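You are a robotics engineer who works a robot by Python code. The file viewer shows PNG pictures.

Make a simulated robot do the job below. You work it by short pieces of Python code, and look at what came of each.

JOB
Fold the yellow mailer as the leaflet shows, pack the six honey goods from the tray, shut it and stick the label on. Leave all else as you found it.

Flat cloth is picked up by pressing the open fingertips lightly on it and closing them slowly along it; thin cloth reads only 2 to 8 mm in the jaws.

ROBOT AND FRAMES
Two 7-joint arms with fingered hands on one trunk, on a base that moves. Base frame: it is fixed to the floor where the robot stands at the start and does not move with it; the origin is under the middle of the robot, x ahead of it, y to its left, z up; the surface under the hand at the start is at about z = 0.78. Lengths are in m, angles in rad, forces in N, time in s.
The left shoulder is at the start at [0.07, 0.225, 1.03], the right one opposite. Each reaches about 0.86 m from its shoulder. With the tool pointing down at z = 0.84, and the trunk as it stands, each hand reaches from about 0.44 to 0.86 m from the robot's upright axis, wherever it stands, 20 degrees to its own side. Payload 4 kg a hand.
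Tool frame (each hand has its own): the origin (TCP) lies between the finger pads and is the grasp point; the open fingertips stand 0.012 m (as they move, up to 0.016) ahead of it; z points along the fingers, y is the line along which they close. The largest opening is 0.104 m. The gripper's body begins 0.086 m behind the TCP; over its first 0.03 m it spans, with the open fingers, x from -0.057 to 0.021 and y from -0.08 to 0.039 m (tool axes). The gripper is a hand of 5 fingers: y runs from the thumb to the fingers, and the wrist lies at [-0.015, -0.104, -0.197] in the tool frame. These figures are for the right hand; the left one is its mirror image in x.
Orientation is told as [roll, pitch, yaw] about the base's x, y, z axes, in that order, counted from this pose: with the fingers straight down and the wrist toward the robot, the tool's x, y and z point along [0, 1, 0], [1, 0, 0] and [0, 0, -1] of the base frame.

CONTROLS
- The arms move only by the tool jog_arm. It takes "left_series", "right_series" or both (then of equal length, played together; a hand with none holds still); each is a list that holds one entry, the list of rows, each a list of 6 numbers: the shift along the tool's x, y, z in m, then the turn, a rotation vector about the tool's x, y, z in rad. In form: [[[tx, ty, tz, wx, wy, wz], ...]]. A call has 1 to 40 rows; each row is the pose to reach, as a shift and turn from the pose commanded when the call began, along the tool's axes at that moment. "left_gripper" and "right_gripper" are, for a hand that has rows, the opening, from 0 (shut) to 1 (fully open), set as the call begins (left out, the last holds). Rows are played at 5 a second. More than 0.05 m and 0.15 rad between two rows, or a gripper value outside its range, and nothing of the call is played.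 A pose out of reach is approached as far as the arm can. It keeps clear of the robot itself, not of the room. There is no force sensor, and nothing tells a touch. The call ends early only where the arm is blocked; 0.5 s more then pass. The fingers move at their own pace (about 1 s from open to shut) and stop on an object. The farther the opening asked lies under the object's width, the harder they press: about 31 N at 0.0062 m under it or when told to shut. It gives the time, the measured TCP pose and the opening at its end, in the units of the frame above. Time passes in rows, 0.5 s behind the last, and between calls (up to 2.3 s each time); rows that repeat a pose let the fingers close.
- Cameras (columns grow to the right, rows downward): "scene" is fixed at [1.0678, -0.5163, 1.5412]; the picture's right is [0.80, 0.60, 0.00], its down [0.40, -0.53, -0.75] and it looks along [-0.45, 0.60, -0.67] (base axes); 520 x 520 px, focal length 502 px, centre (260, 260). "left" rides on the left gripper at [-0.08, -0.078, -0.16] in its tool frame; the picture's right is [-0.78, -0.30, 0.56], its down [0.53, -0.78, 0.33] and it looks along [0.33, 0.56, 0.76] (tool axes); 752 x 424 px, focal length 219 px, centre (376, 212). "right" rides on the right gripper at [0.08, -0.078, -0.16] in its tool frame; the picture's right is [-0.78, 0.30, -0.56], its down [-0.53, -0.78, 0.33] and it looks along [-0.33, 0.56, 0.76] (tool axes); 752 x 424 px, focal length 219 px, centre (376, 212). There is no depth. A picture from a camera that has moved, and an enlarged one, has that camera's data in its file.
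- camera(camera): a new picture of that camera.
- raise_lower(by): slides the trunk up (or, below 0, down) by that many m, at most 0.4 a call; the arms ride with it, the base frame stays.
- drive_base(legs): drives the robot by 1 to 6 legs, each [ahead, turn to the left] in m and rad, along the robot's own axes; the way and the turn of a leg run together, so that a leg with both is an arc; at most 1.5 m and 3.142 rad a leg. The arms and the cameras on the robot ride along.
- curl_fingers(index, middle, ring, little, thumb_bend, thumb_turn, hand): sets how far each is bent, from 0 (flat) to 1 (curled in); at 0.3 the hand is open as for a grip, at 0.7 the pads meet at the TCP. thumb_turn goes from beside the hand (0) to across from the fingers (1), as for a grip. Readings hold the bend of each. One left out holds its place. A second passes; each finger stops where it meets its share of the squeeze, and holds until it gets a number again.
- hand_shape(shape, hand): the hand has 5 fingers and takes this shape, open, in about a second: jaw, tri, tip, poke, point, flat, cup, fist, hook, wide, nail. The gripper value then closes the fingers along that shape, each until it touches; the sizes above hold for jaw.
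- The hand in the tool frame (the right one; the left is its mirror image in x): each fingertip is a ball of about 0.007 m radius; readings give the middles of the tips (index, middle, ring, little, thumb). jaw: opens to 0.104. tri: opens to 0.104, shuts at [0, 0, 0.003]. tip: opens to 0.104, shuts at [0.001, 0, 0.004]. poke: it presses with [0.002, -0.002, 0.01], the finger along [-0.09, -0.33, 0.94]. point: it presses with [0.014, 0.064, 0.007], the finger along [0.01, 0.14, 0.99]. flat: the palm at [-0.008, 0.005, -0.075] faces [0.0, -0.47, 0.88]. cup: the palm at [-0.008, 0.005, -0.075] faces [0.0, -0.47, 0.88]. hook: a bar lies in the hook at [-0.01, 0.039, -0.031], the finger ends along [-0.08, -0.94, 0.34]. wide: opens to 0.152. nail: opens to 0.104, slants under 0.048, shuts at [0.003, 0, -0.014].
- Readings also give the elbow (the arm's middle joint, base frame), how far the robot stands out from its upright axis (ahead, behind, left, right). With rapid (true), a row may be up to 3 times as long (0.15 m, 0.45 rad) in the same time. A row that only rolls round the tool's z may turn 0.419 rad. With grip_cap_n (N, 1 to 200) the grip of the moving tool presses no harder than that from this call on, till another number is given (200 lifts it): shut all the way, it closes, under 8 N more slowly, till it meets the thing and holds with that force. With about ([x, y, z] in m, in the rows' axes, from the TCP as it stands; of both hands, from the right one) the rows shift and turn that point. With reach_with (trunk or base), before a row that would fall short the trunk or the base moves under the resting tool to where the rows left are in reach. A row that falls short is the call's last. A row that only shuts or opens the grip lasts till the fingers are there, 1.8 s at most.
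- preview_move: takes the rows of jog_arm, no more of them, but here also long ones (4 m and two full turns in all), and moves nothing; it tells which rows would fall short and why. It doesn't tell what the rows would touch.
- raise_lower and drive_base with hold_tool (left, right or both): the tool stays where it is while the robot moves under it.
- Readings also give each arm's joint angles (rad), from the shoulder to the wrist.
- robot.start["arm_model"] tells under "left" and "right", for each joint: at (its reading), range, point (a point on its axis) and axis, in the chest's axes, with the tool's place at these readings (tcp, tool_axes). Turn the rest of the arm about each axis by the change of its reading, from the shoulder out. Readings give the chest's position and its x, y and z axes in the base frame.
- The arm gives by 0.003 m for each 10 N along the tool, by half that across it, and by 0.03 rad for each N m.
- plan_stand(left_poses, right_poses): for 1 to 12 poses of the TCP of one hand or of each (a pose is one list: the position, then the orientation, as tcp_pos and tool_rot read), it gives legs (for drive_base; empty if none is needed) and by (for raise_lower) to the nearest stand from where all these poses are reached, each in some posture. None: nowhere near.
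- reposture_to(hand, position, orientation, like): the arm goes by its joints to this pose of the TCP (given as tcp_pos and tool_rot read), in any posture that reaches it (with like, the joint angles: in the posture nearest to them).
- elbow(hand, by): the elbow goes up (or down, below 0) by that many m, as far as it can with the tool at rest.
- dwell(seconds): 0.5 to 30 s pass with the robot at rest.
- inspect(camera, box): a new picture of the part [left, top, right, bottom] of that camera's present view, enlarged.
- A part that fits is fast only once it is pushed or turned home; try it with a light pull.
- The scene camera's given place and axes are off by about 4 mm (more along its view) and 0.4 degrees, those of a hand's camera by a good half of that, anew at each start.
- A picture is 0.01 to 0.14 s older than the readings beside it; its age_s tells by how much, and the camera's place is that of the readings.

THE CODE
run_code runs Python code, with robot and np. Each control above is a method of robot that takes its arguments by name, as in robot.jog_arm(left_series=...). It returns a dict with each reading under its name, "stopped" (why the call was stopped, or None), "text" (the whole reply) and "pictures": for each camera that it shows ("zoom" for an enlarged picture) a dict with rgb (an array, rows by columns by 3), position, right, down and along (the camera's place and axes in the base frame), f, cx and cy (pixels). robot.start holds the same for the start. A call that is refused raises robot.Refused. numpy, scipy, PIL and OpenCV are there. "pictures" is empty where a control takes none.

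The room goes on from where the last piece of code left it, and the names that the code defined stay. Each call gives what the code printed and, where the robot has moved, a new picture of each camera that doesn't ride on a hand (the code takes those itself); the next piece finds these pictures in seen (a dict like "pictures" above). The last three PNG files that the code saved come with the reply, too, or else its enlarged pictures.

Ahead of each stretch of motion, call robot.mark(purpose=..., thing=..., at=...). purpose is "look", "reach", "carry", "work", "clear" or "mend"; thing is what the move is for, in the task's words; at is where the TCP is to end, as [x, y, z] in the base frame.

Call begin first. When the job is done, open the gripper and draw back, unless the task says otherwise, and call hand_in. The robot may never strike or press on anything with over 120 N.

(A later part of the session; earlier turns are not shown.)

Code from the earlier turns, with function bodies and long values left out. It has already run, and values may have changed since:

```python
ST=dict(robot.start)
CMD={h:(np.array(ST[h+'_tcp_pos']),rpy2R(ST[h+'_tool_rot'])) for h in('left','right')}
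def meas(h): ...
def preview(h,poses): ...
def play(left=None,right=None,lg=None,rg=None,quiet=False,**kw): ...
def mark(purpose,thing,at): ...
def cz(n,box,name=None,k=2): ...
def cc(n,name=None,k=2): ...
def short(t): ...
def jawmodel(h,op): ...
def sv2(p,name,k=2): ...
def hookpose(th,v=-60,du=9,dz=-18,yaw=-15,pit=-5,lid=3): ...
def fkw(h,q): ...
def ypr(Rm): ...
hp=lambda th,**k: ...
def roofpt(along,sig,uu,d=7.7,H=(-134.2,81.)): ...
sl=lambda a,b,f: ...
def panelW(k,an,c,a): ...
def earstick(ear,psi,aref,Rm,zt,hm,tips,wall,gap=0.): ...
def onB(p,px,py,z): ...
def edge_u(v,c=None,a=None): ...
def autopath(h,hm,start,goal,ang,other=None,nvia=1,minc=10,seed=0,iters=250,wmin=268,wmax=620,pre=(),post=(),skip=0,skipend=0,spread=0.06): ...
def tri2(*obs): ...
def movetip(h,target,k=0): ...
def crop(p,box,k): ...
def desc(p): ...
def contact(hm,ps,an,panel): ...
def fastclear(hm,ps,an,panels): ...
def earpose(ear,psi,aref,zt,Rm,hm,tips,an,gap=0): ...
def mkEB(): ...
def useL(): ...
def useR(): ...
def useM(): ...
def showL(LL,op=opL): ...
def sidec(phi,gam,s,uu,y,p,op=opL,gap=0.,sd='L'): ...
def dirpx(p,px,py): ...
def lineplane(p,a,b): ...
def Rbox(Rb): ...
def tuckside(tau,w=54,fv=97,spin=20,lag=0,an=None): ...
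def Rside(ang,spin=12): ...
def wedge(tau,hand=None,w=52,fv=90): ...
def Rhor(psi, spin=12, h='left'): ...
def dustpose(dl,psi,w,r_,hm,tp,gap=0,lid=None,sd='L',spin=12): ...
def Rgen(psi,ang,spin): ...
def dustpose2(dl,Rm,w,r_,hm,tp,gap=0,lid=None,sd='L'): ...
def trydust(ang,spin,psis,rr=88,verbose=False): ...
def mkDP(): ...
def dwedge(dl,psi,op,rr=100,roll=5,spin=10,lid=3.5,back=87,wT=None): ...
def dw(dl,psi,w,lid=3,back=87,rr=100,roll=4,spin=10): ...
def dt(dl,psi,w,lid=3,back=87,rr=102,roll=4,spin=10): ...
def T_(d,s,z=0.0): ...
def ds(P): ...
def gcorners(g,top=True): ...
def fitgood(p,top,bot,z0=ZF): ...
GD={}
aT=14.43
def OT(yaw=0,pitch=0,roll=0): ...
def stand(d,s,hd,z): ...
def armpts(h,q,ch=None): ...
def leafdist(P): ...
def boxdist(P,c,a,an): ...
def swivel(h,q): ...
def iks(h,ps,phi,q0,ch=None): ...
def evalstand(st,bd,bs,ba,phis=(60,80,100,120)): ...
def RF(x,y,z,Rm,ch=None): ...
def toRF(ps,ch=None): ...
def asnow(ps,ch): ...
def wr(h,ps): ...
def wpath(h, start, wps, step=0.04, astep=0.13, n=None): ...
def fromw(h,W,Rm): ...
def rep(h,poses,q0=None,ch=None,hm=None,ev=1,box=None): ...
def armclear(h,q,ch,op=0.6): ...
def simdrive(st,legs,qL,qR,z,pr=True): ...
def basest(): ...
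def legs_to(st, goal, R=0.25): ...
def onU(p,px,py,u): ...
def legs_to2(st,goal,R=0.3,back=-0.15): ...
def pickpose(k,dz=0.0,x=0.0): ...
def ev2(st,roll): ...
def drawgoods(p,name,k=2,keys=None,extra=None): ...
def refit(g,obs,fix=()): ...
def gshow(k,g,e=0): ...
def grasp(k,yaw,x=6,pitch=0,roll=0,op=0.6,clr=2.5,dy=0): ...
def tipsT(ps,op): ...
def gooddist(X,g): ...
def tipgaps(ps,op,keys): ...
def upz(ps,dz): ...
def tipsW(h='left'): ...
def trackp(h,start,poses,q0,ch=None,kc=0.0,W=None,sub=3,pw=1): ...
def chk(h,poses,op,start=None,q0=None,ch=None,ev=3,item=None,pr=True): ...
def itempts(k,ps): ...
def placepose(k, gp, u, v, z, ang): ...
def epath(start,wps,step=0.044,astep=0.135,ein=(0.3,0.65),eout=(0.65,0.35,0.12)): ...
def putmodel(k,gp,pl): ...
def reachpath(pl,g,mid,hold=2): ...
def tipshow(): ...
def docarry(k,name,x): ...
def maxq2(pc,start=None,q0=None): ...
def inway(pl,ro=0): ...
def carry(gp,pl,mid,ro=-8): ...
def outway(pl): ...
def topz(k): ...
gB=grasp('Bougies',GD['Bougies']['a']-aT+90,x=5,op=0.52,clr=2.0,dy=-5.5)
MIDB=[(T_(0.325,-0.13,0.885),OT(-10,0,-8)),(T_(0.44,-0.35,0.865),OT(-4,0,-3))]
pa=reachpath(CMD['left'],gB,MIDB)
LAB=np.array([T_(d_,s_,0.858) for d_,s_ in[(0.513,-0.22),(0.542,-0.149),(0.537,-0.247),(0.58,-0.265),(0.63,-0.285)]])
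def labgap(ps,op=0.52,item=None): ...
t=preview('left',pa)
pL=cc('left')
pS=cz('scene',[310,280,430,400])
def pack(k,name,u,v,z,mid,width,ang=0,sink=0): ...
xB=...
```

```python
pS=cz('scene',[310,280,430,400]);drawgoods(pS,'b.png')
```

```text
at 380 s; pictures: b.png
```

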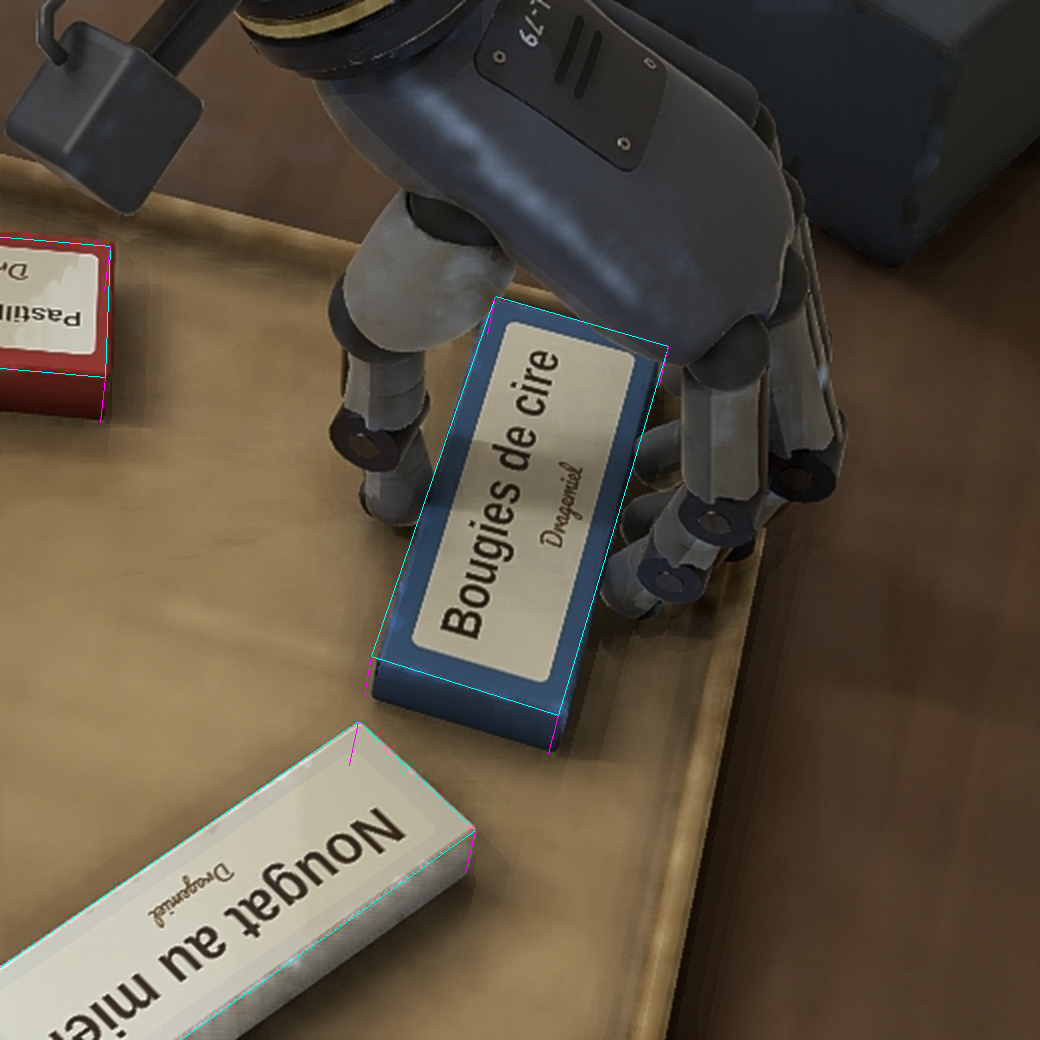

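```python
docarry('Bougies','Bougies de cire (honey goods)',xB)
```

```text
left tcp [0.3337 0.6514 0.8164] rpy [ 0.  -0.2 24.7] err mm [ 1.7  0.5 -0.9] deg [ 0.1 -0.2 -0. ] gap 0.0317 q [-0.76  0.61  1.41  1.53  1.19 -1.27 -0.48]
item at [ 3.8 37.7 24.2]
at 386 s; pictures: scene
```

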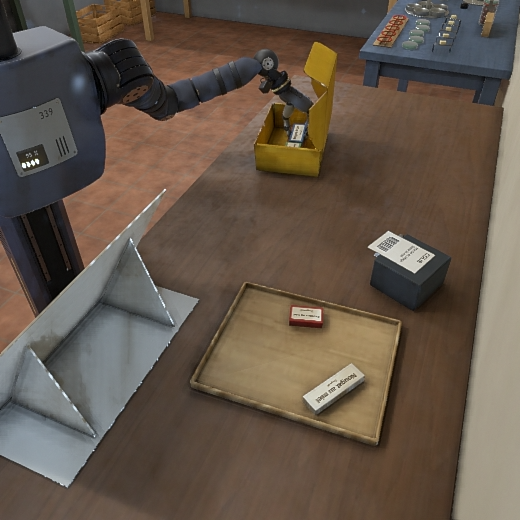

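```python
pL=cc('left');drawgoods(pL,'a.png',keys=['Miel','Pain','Savon','Bougies'])
gR=grasp('Pastilles',GD['Pastilles']['a']-aT-90,x=7,op=0.54,clr=1.5,dy=2);print(tipsT(gR,0.54).round(1).tolist(),tipgaps(gR,0.54,['Pastilles','Nougat']))
pa=reachpath(CMD['left'],gR,[(T_(0.315,-0.11,0.885),OT(-14,0,-10)),(T_(0.395,-0.28,0.865),OT(-48,0,-4))])
chk('left',pa,0.54,pr=False);print(maxq2(pa),labgap(pa));t=preview('left',pa);print(short(t))
```

```text
[[437.0, -434.2, 9.5], [453.3, -429.6, 8.5], [470.0, -426.0, 12.5], [484.2, -421.3, 28.3], [423.6, -364.1, 10.5]] {'Pastilles': [10.0, 10.0, 11.0, 15.0, 7.0], 'Nougat': [112.0, 100.0, 88.0, 80.0, 162.0]}
n 25 worst: e0.9 wd 278..505 leaf138 armbox64 armtable101 hand20(@7) m0.14 q [ 0.71  0.61 -0.56  1.45  1.15 -1.26 -0.54] sw48
(np.float64(1.06), 61, 48, 278) 72
every row is in reach
at 386 s; pictures: scene, a.png
```

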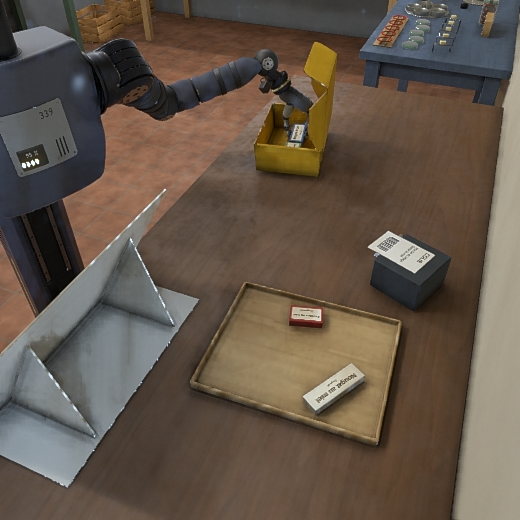

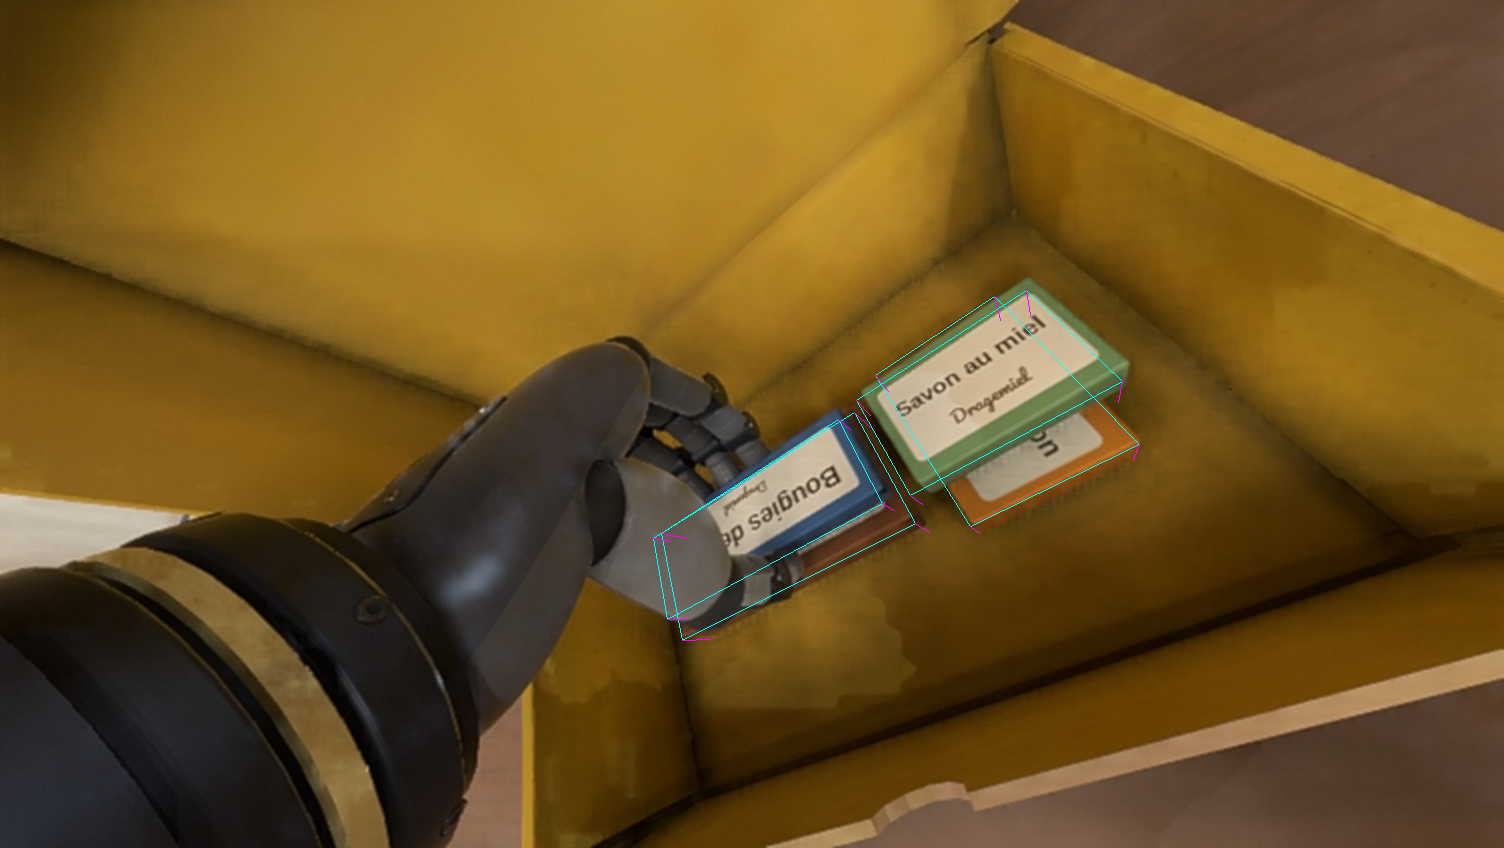

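```python
mark('reach','Pastilles au miel (honey goods)',gR[0]);r=play(left=pa,lg=0.54);tipshow()
```

```text
left tcp [0.7346 0.0642 0.7992] rpy [  0.3   0.  -60. ] err mm [ 1.8 -0.5  1. ] deg [ 0.1 -0.2 -0. ] gap 0.0566 q [ 0.73  0.62 -0.6   1.45  1.17 -1.23 -0.53]
[[438.7, -434.6, 9.3], [455.1, -430.9, 9.3], [470.6, -427.1, 14.6], [484.7, -423.8, 26.1], [425.2, -365.2, 10.7]]
at 392 s; pictures: scene
```

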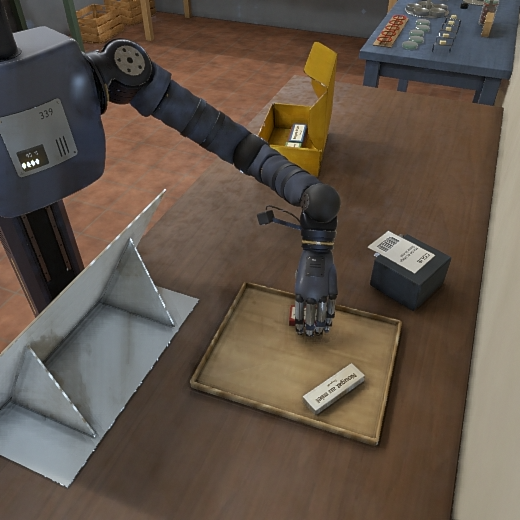

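```python
pL=cc('left');drawgoods(pL,'a.png');pS=cz('scene',[245,95,335,185]);drawgoods(pS,'b.png',keys=['Savon','Bougies'])
```

```text
at 392 s; pictures: a.png, b.png
```

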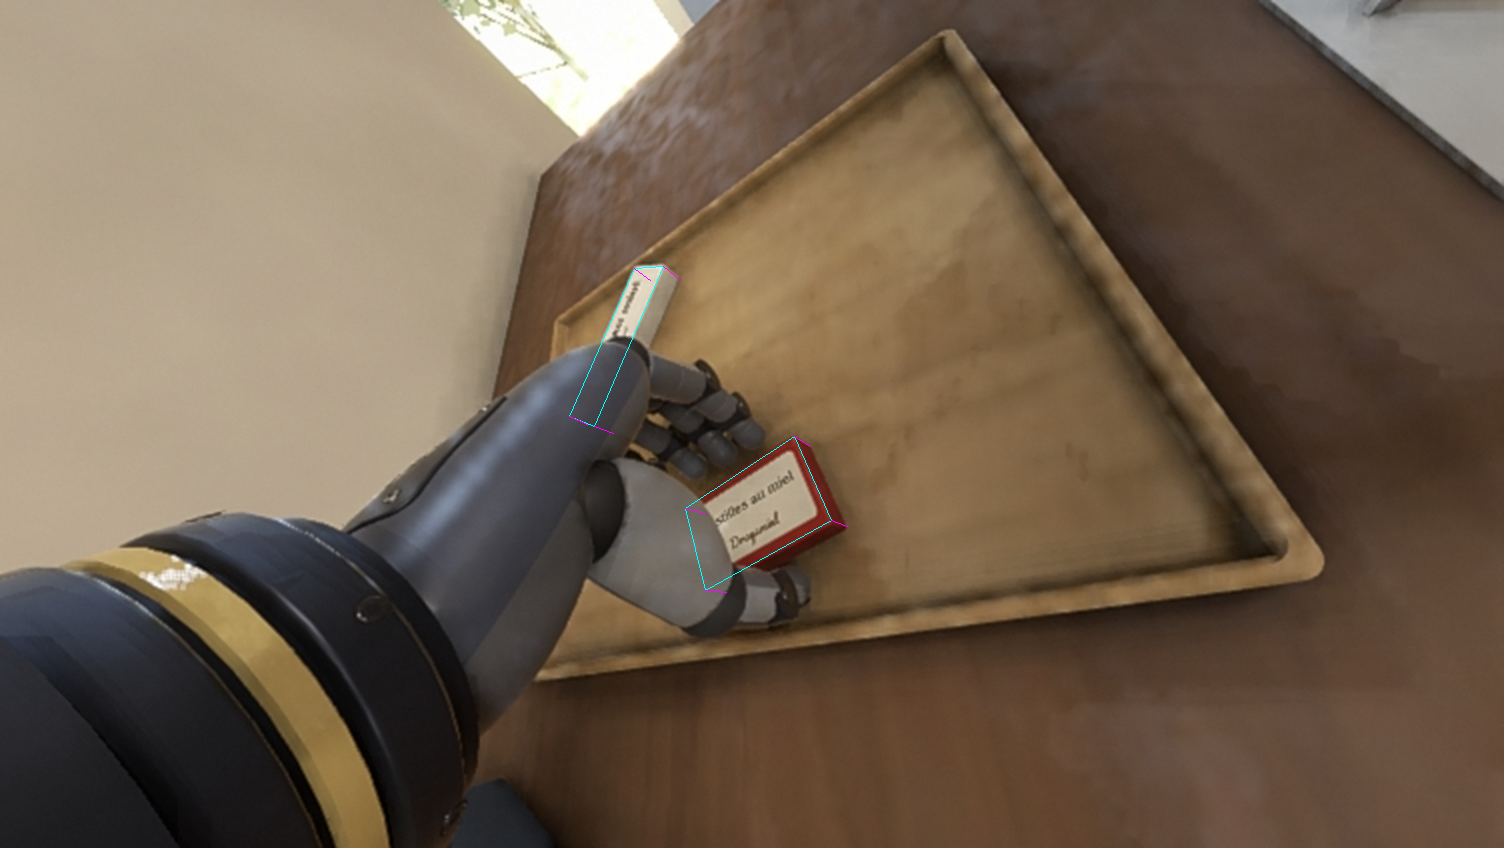

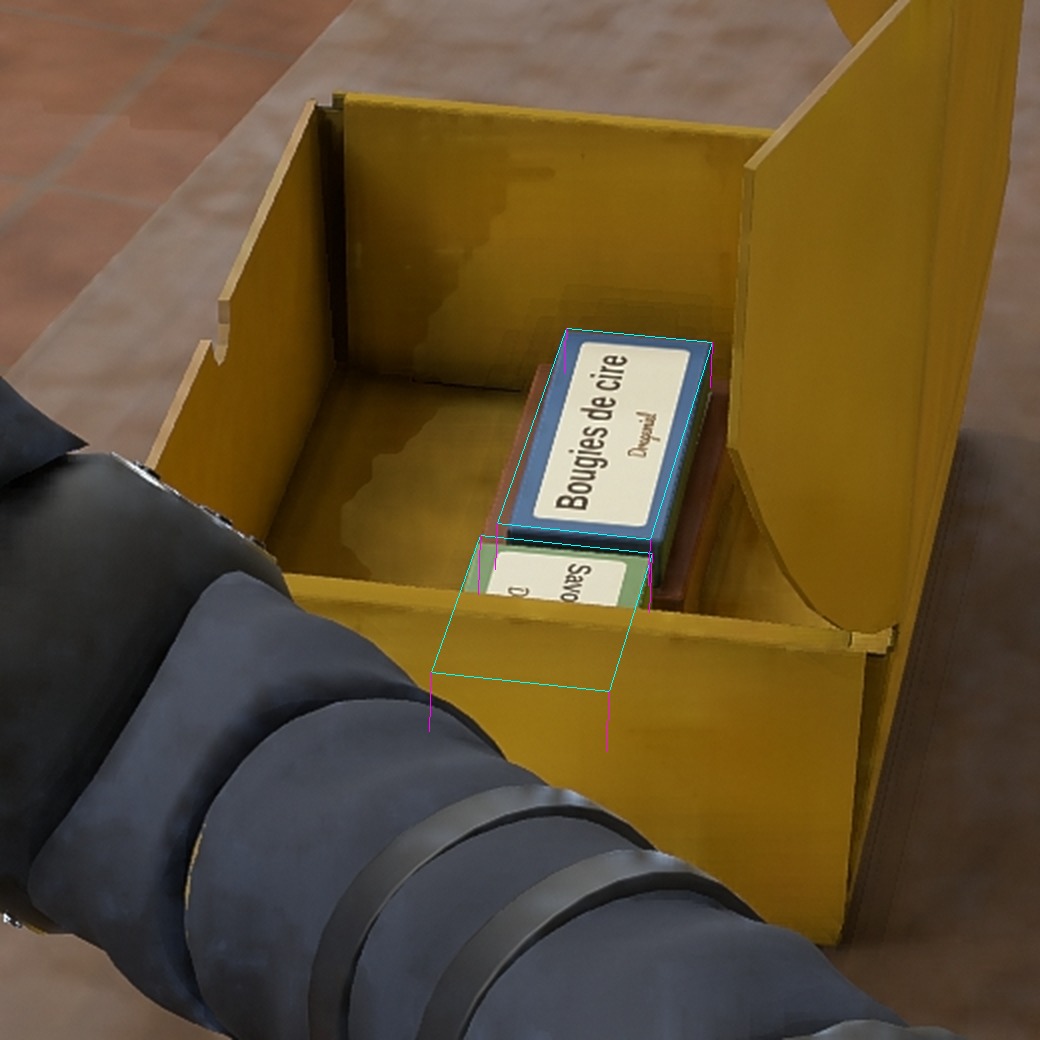

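```python
GD['Savon']['z0']=0.7802+topz('Miel')/1000
xR=pack('Pastilles','Pastilles au miel (honey goods)',2,-63.5,topz('Savon')+1.2,[(T_(0.40,-0.29,0.868),OT(-40,0,-5)),(T_(0.318,-0.12,0.89),OT(-6,0,-10))],39.6)
if xR and maxq2(xR[2])[0]<1.4 and labgap(xR[2])>40: docarry('Pastilles','Pastilles au miel (honey goods)',xR)
```

```text
left tcp [0.7351 0.0657 0.7987] rpy [  0.3  -0.2 -59.9] err mm [2.3 1.  0.5] deg [-0.1 -0.4  0. ] gap 0.0379 q [ 0.72  0.63 -0.59  1.45  1.17 -1.23 -0.53]
[[435.5, -424.7, 9.6], [453.5, -420.2, 10.2], [468.4, -414.8, 11.9], [485.1, -414.9, 25.2], [427.3, -370.2, 10.3]]
n 22 worst: e1.9 wd 275..504 leaf133 armbox76 armtable110 hand20(@17) m0.13 q [-0.79  0.51  1.31  1.92  1.08 -1.29 -0.16] sw54
every row is in reach (np.float64(1.28), 77, 54, 275) 72
left tcp [0.3737 0.5609 0.832 ] rpy [ 0.1 -0.2 24.6] err mm [ 2.2  1.2 -0.5] deg [ 0.1 -0.2 -0.1] gap 0.0356 q [-0.76  0.5   1.32  1.91  1.07 -1.31 -0.18]
item at [  4.6 -63.4  38.8]
at 398 s; pictures: scene
```

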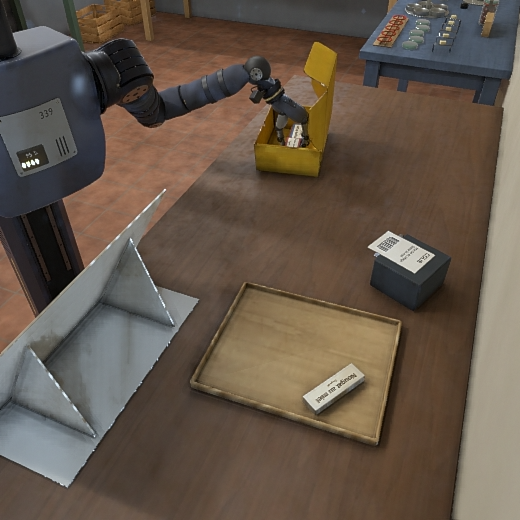

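```python
pL=cc('left');drawgoods(pL,'a.png',keys=['Pastilles','Bougies'])
gN=grasp('Nougat',GD['Nougat']['a']-aT-90,x=5,op=0.52,clr=0.3);print(tipsT(gN,0.52).round(1).tolist(),tipgaps(gN,0.52,['Nougat']))
pa=reachpath(CMD['left'],gN,[(T_(0.325,-0.13,0.885),OT(-12,0,-8)),(T_(0.44,-0.37,0.865),OT(-25,0,-3))])
chk('left',pa,0.52,pr=False);print(maxq2(pa),labgap(pa));t=preview('left',pa);print(short(t))
```

```text
[[560.0, -558.9, 8.3], [568.6, -544.3, 7.3], [578.2, -530.1, 11.3], [585.3, -516.9, 26.9], [503.6, -518.5, 9.3]] {'Nougat': [10.0, 10.0, 11.0, 15.0, 11.0]}
n 26 worst: e0.8 wd 276..598 leaf115 armbox63 armtable103 hand17(@5) m0.13 q [ 1.02  0.16 -0.71  0.86  0.5  -1.06  0.29] sw40
(np.float64(1.05), 61, 40, 276) 69
every row is in reach
at 398 s; pictures: scene, a.png
```

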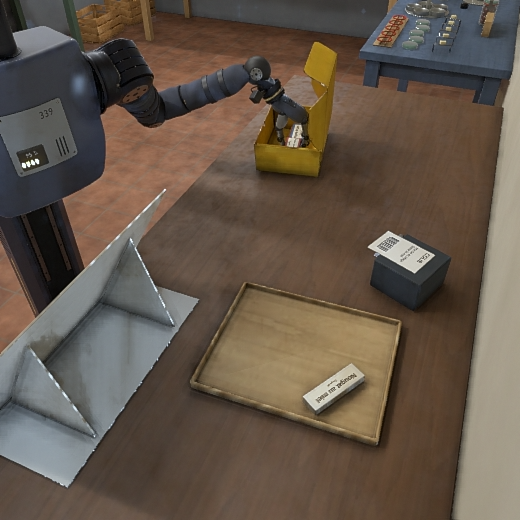

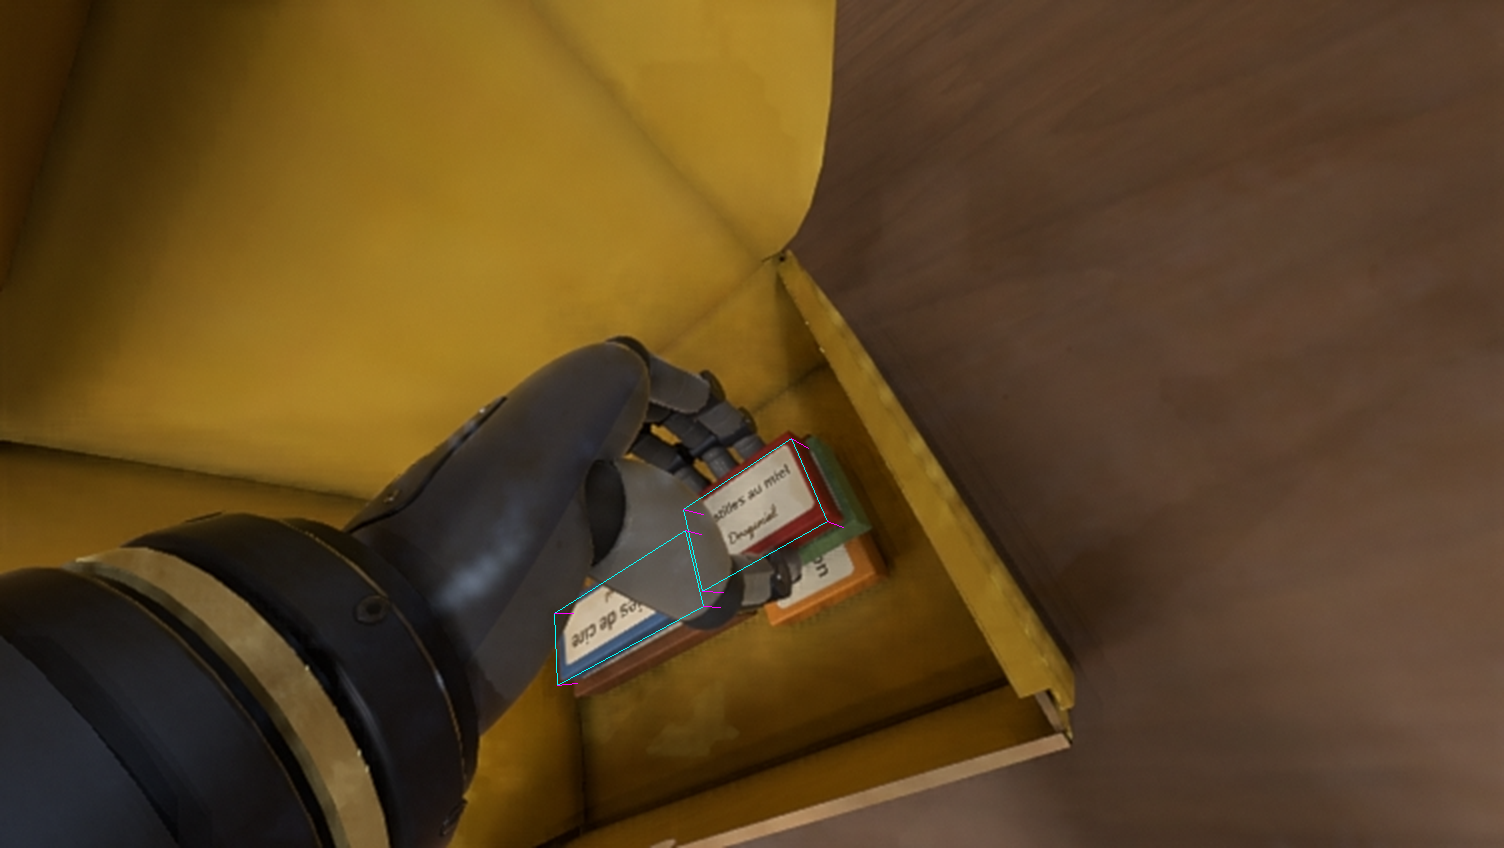

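```python
mark('reach','Nougat au miel (honey goods)',gN[0]);r=play(left=pa,lg=0.52);tipshow()
```

```text
left tcp [ 0.8648 -0.0447  0.7978] rpy [  0.   -0.4 -16.2] err mm [ 0.4 -1.2  0.8] deg [-0.1 -0.4  0. ] gap 0.0541 q [ 1.02  0.16 -0.72  0.87  0.5  -1.06  0.3 ]
[[559.9, -559.9, 8.1], [569.1, -545.1, 8.8], [578.1, -530.9, 12.0], [587.2, -519.7, 24.7], [503.2, -520.4, 9.4]]
at 404 s; pictures: scene
```

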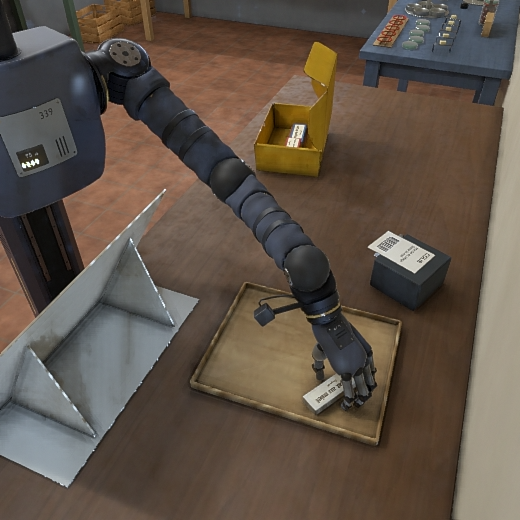

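```python
pL=cc('left');drawgoods(pL,'a.png');pS=cz('scene',[245,95,335,185]);drawgoods(pS,'b.png',keys=['Pastilles','Bougies'])
```

```text
at 404 s; pictures: a.png, b.png
```

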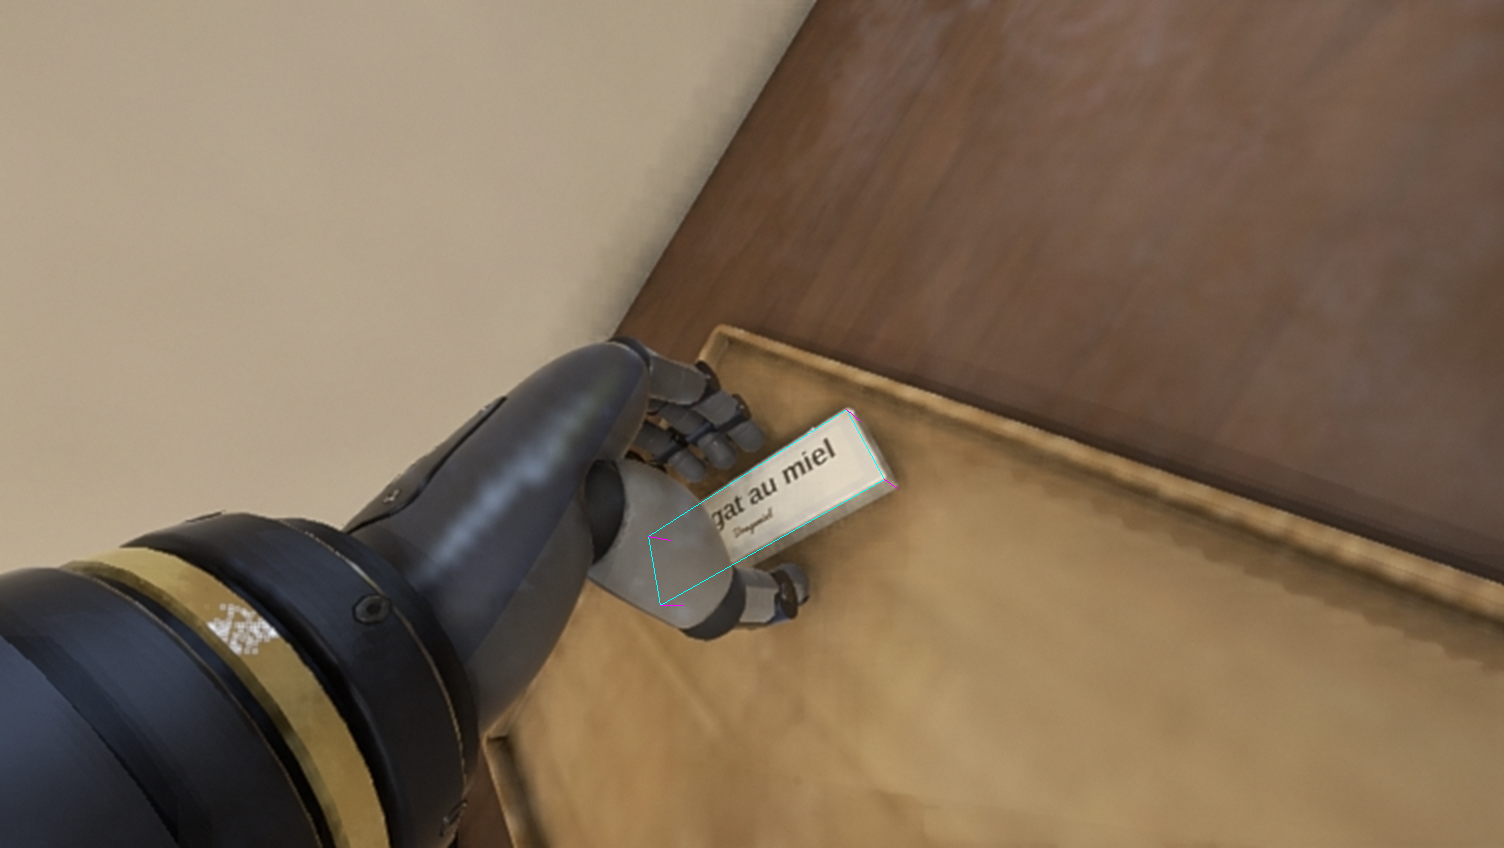

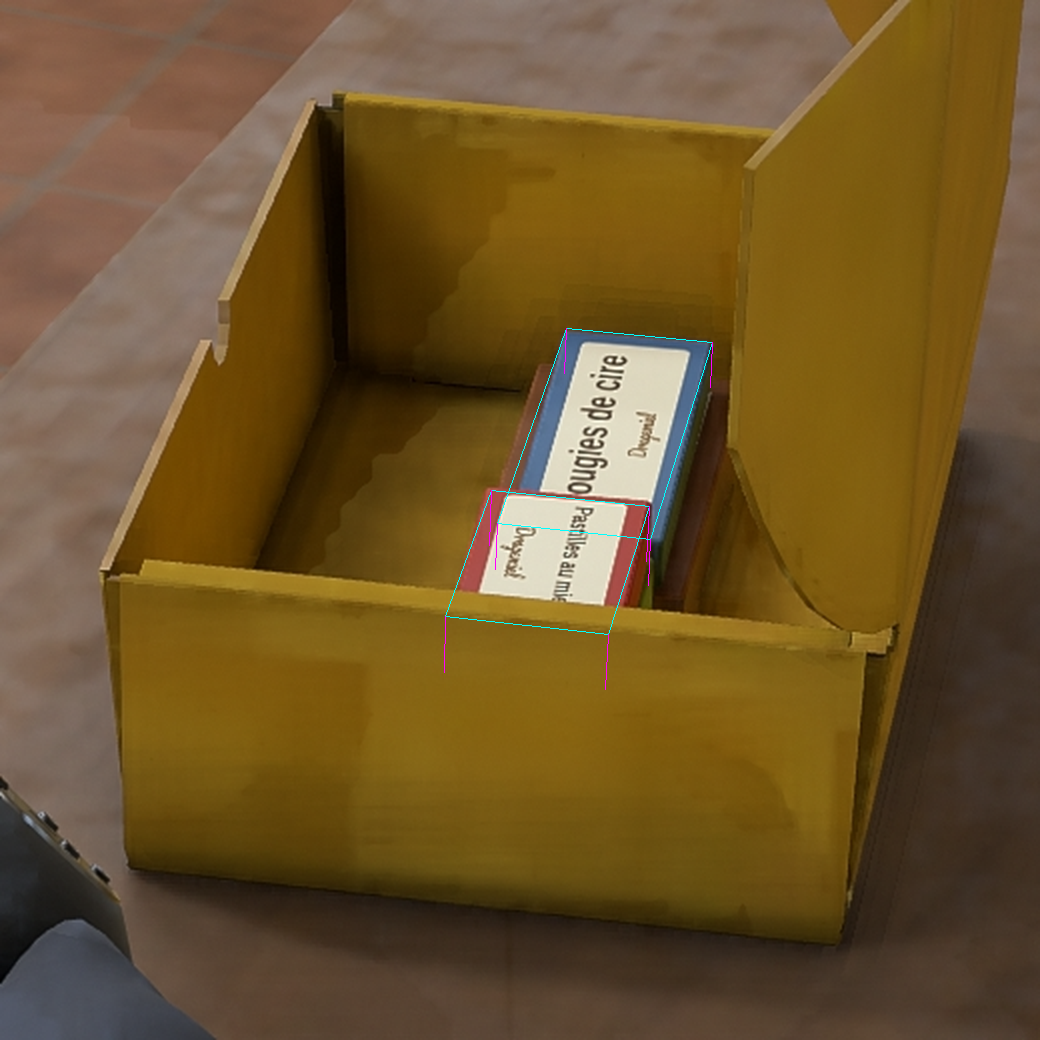

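```python
xN=pack('Nougat','Nougat au miel (honey goods)',2,38,topz('Bougies')+1.0,[(T_(0.44,-0.37,0.865),OT(-20,0,-3)),(T_(0.325,-0.13,0.888),OT(-6,0,-10))],33)
if xN and maxq2(xN[2])[0]<1.4 and labgap(xN[2])>40: docarry('Nougat','Nougat au miel (honey goods)',xN)
```

```text
left tcp [ 0.8643 -0.0446  0.7981] rpy [ -0.2  -0.3 -16. ] err mm [-0.1 -1.1  1.1] deg [-0.2 -0.2  0.2] gap 0.0425 q [ 1.02  0.16 -0.72  0.87  0.5  -1.06  0.3 ]
[[552.8, -555.3, 8.7], [561.5, -541.3, 7.3], [570.7, -527.9, 12.5], [581.7, -515.4, 24.3], [506.8, -521.6, 8.7]]
unexpected width 42.5
at 405 s; pictures: scene
```

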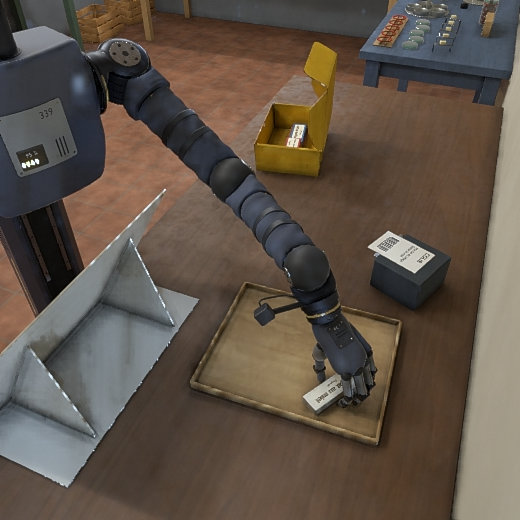

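```python
pL=cc('left');drawgoods(pL,'a.png',keys=['Pastilles','Nougat'])
pD=cz('scene',[358,218,458,318],'b.png')
```

```text
at 405 s; pictures: a.png, b.png
```

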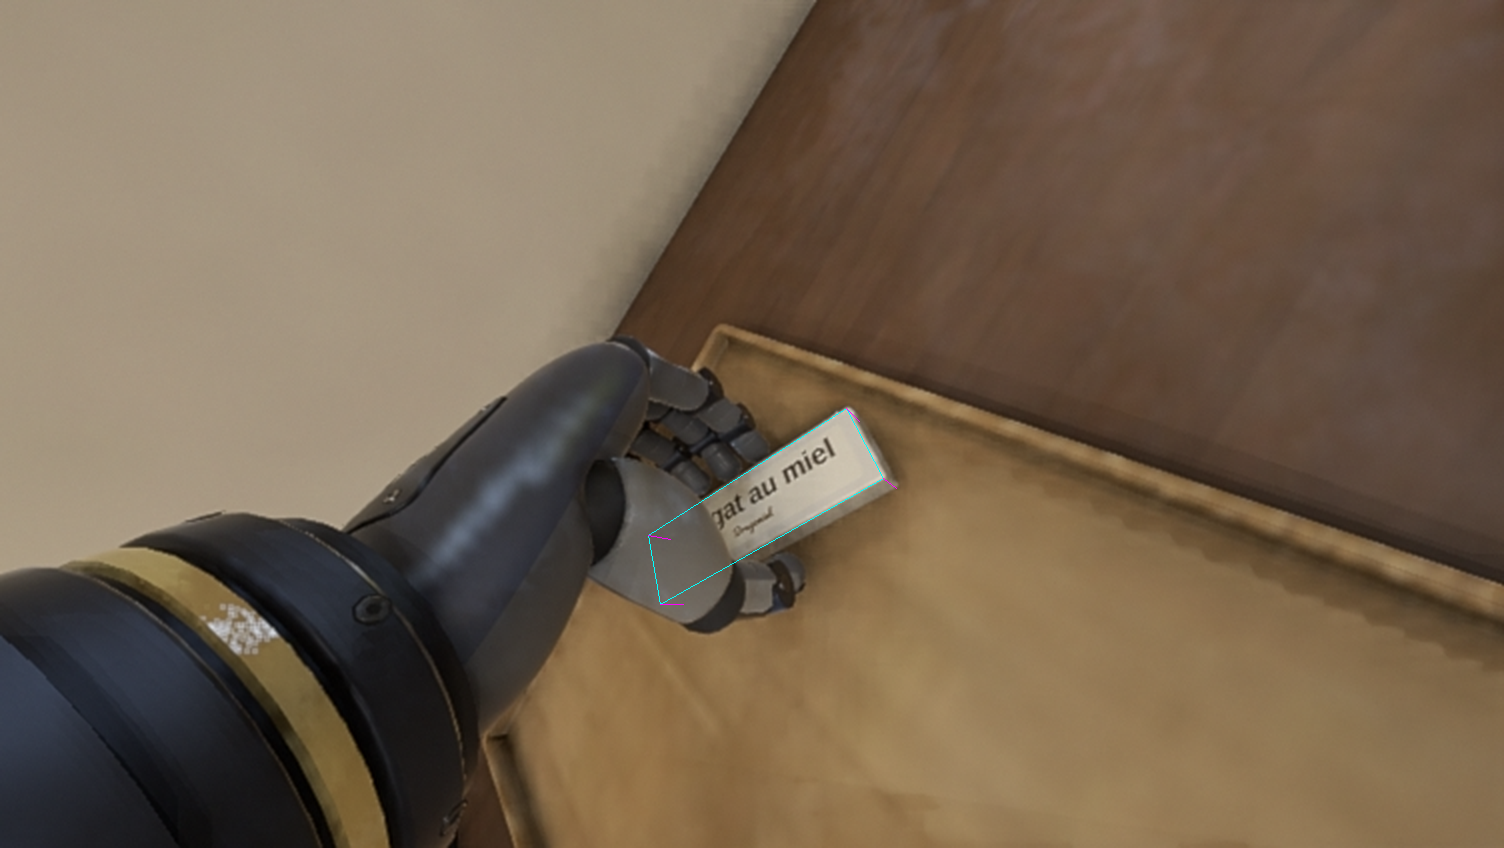

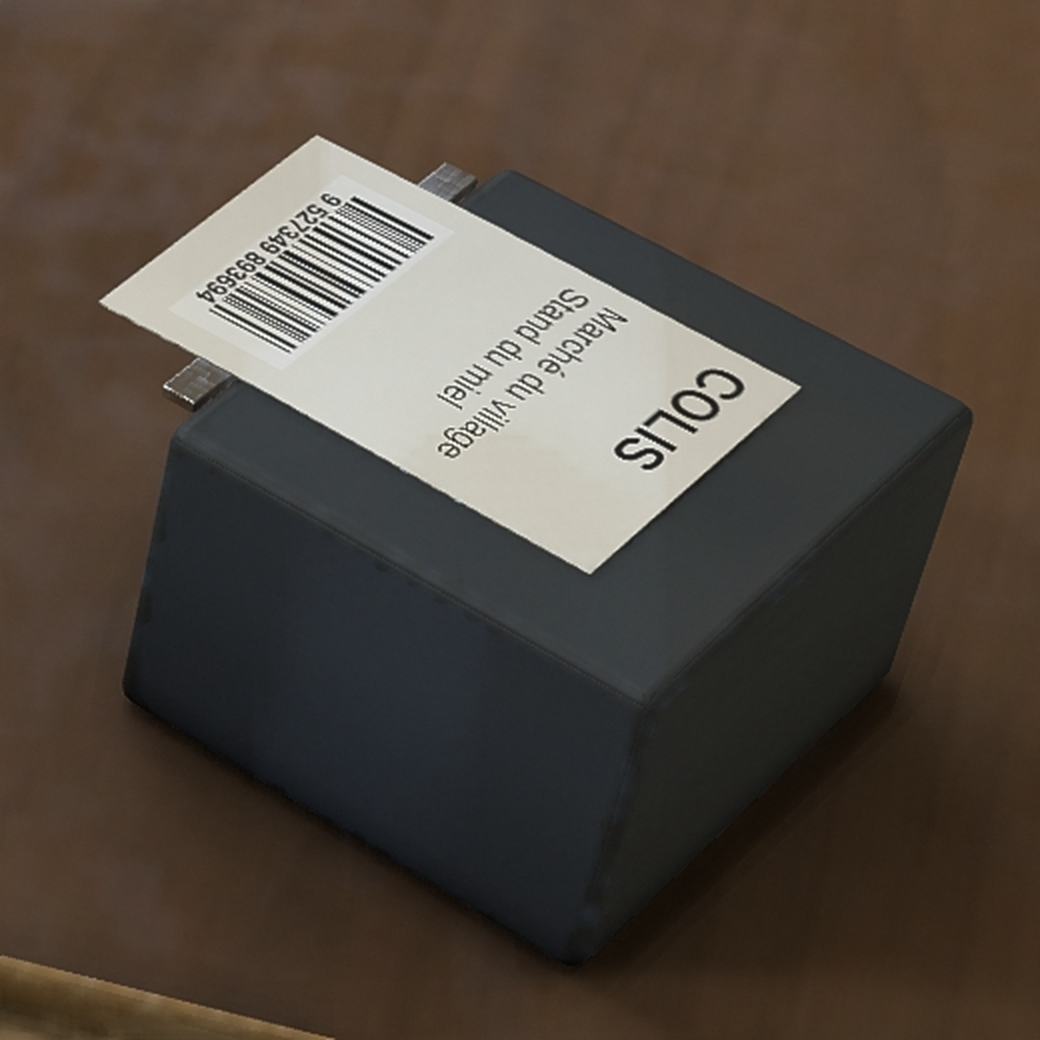

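```python
xN=pack('Nougat','Nougat au miel (honey goods)',2,38,topz('Bougies')+1.0,[(T_(0.44,-0.37,0.865),OT(-20,0,-3)),(T_(0.325,-0.13,0.888),OT(-6,0,-10))],33,sink=-1.5)
```

```text
left tcp [ 0.8654 -0.0447  0.7994] rpy [ -0.2  -0.3 -16. ] err mm [ 1.  -1.2  0.9] deg [-0.2 -0.2  0.2] gap 0.0252 q [ 1.02  0.16 -0.72  0.88  0.5  -1.06  0.3 ]
[[547.6, -552.4, 8.7], [555.8, -538.4, 9.9], [564.4, -522.7, 11.7], [568.1, -508.2, 26.4], [512.4, -526.0, 10.3]]
n 26 worst: e1.3 wd 275..593 leaf116 armbox61 armtable99 hand22(@18) m0.13 q [-0.75  0.62  1.45  1.55  1.18 -1.32 -0.48] sw48
every row is in reach (np.float64(1.11), 65, 48, 275) 74
at 406 s; pictures: scene
```

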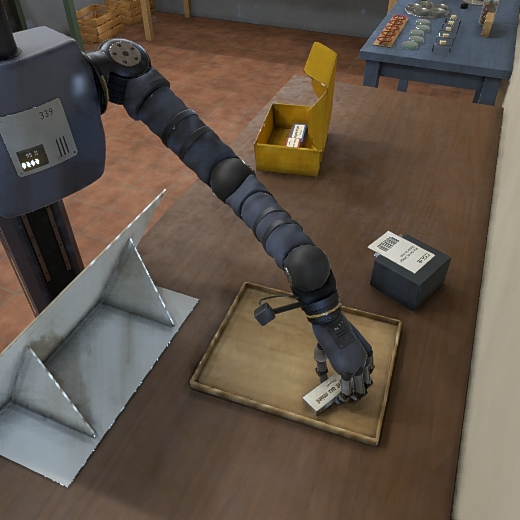

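```python
pL=cc('left');drawgoods(pL,'a.png',keys=['Nougat']);pS=cz('scene',[285,320,395,430]);drawgoods(pS,'b.png')
```

```text
at 406 s; pictures: a.png, b.png
```

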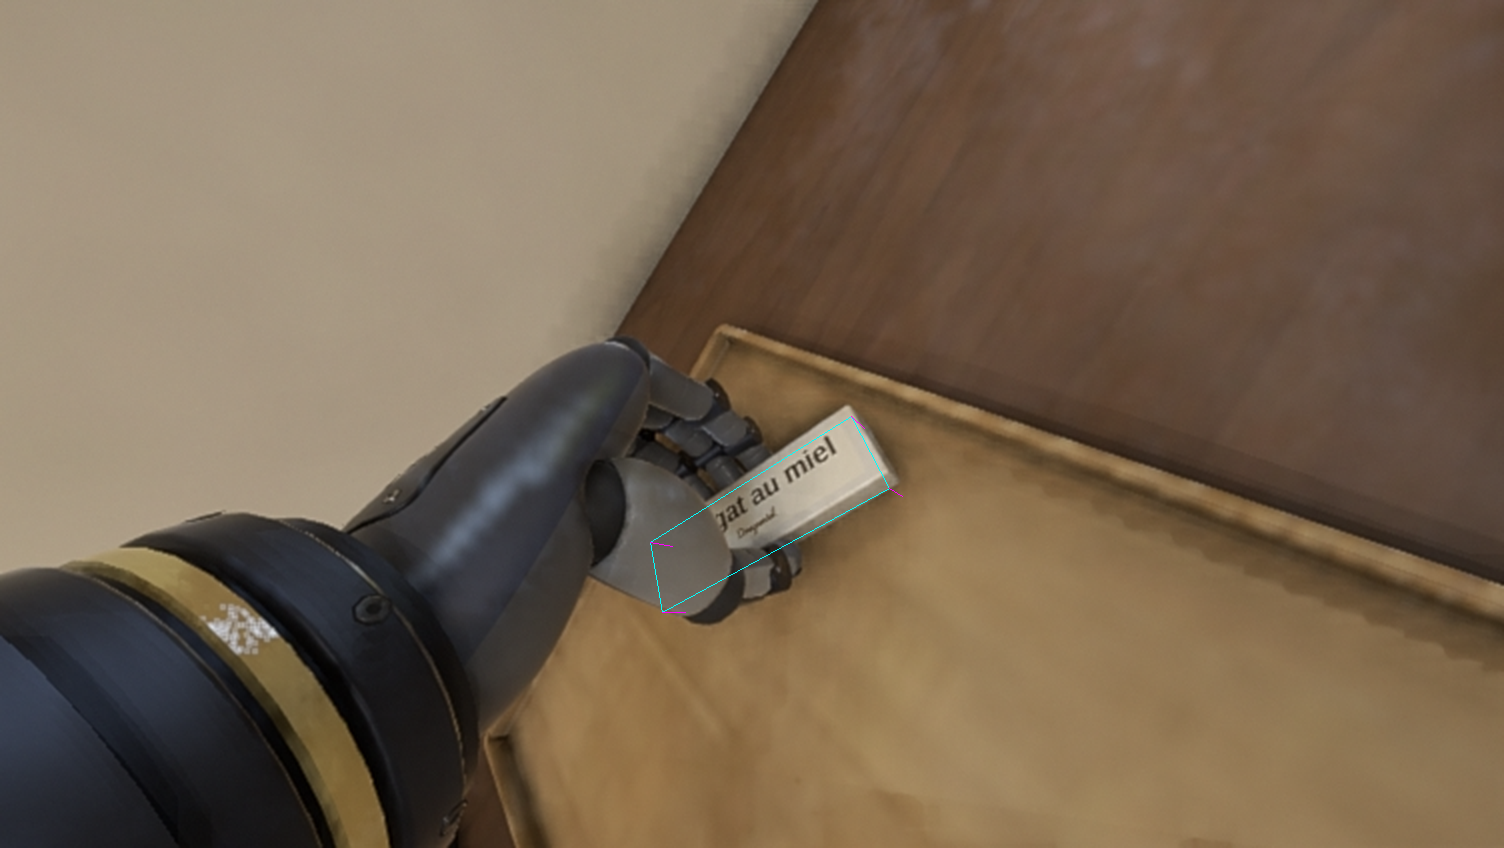

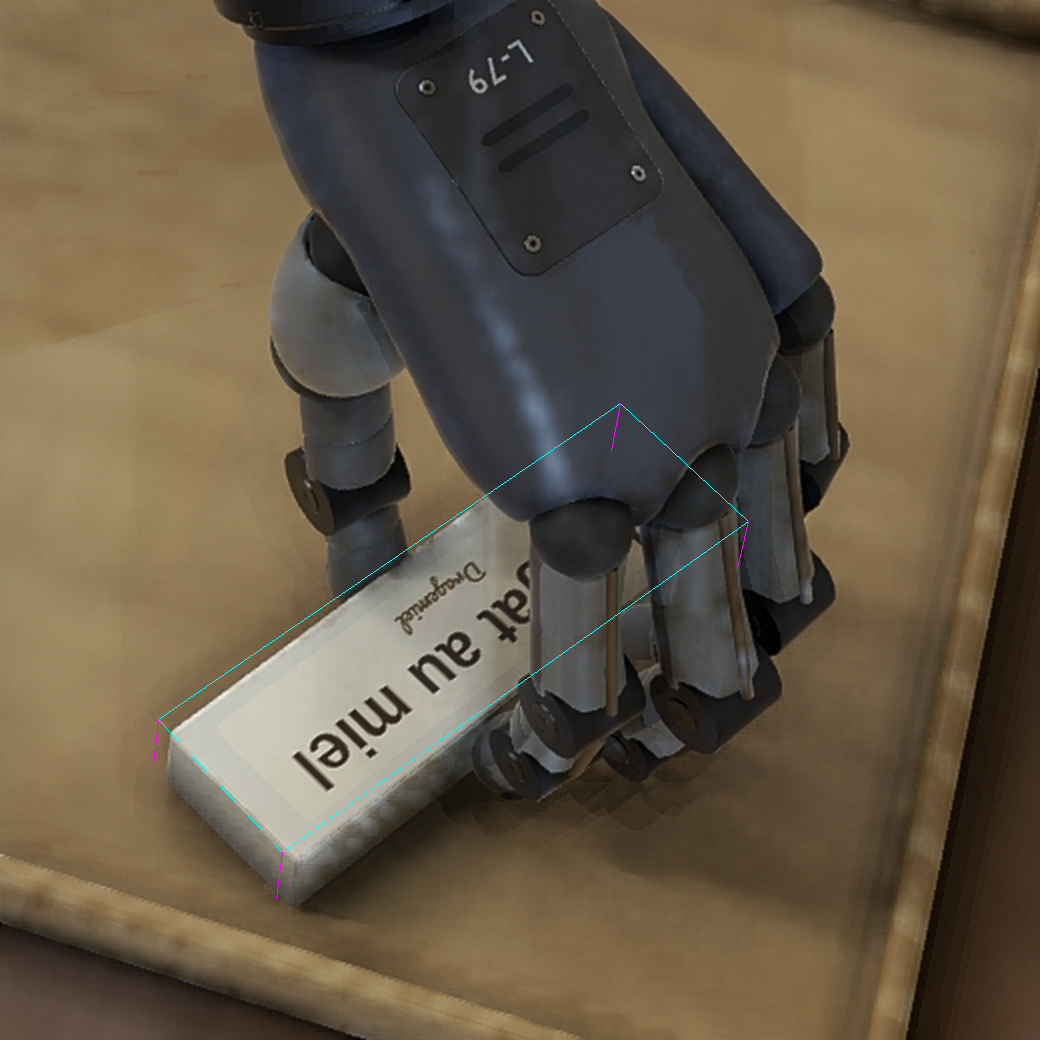

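```python
docarry('Nougat','Nougat au miel (honey goods)',xN)
```

```text
left tcp [0.3321 0.6517 0.832 ] rpy [-0.2 -0.3 24.7] err mm [ 1.4  0.5 -0. ] deg [-0.1 -0.4 -0. ] gap 0.0239 q [-0.78  0.62  1.44  1.55  1.2  -1.3  -0.47]
item at [ 3.6 37.8 38.1]
at 412 s; pictures: scene
```

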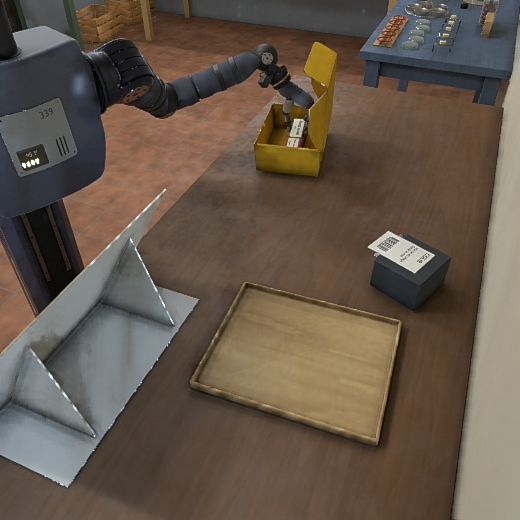

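```python
pL=cc('left');drawgoods(pL,'a.png',keys=['Pastilles','Nougat']);pS=cz('scene',[245,95,335,185],'b.png')
```

```text
at 412 s; pictures: a.png, b.png
```

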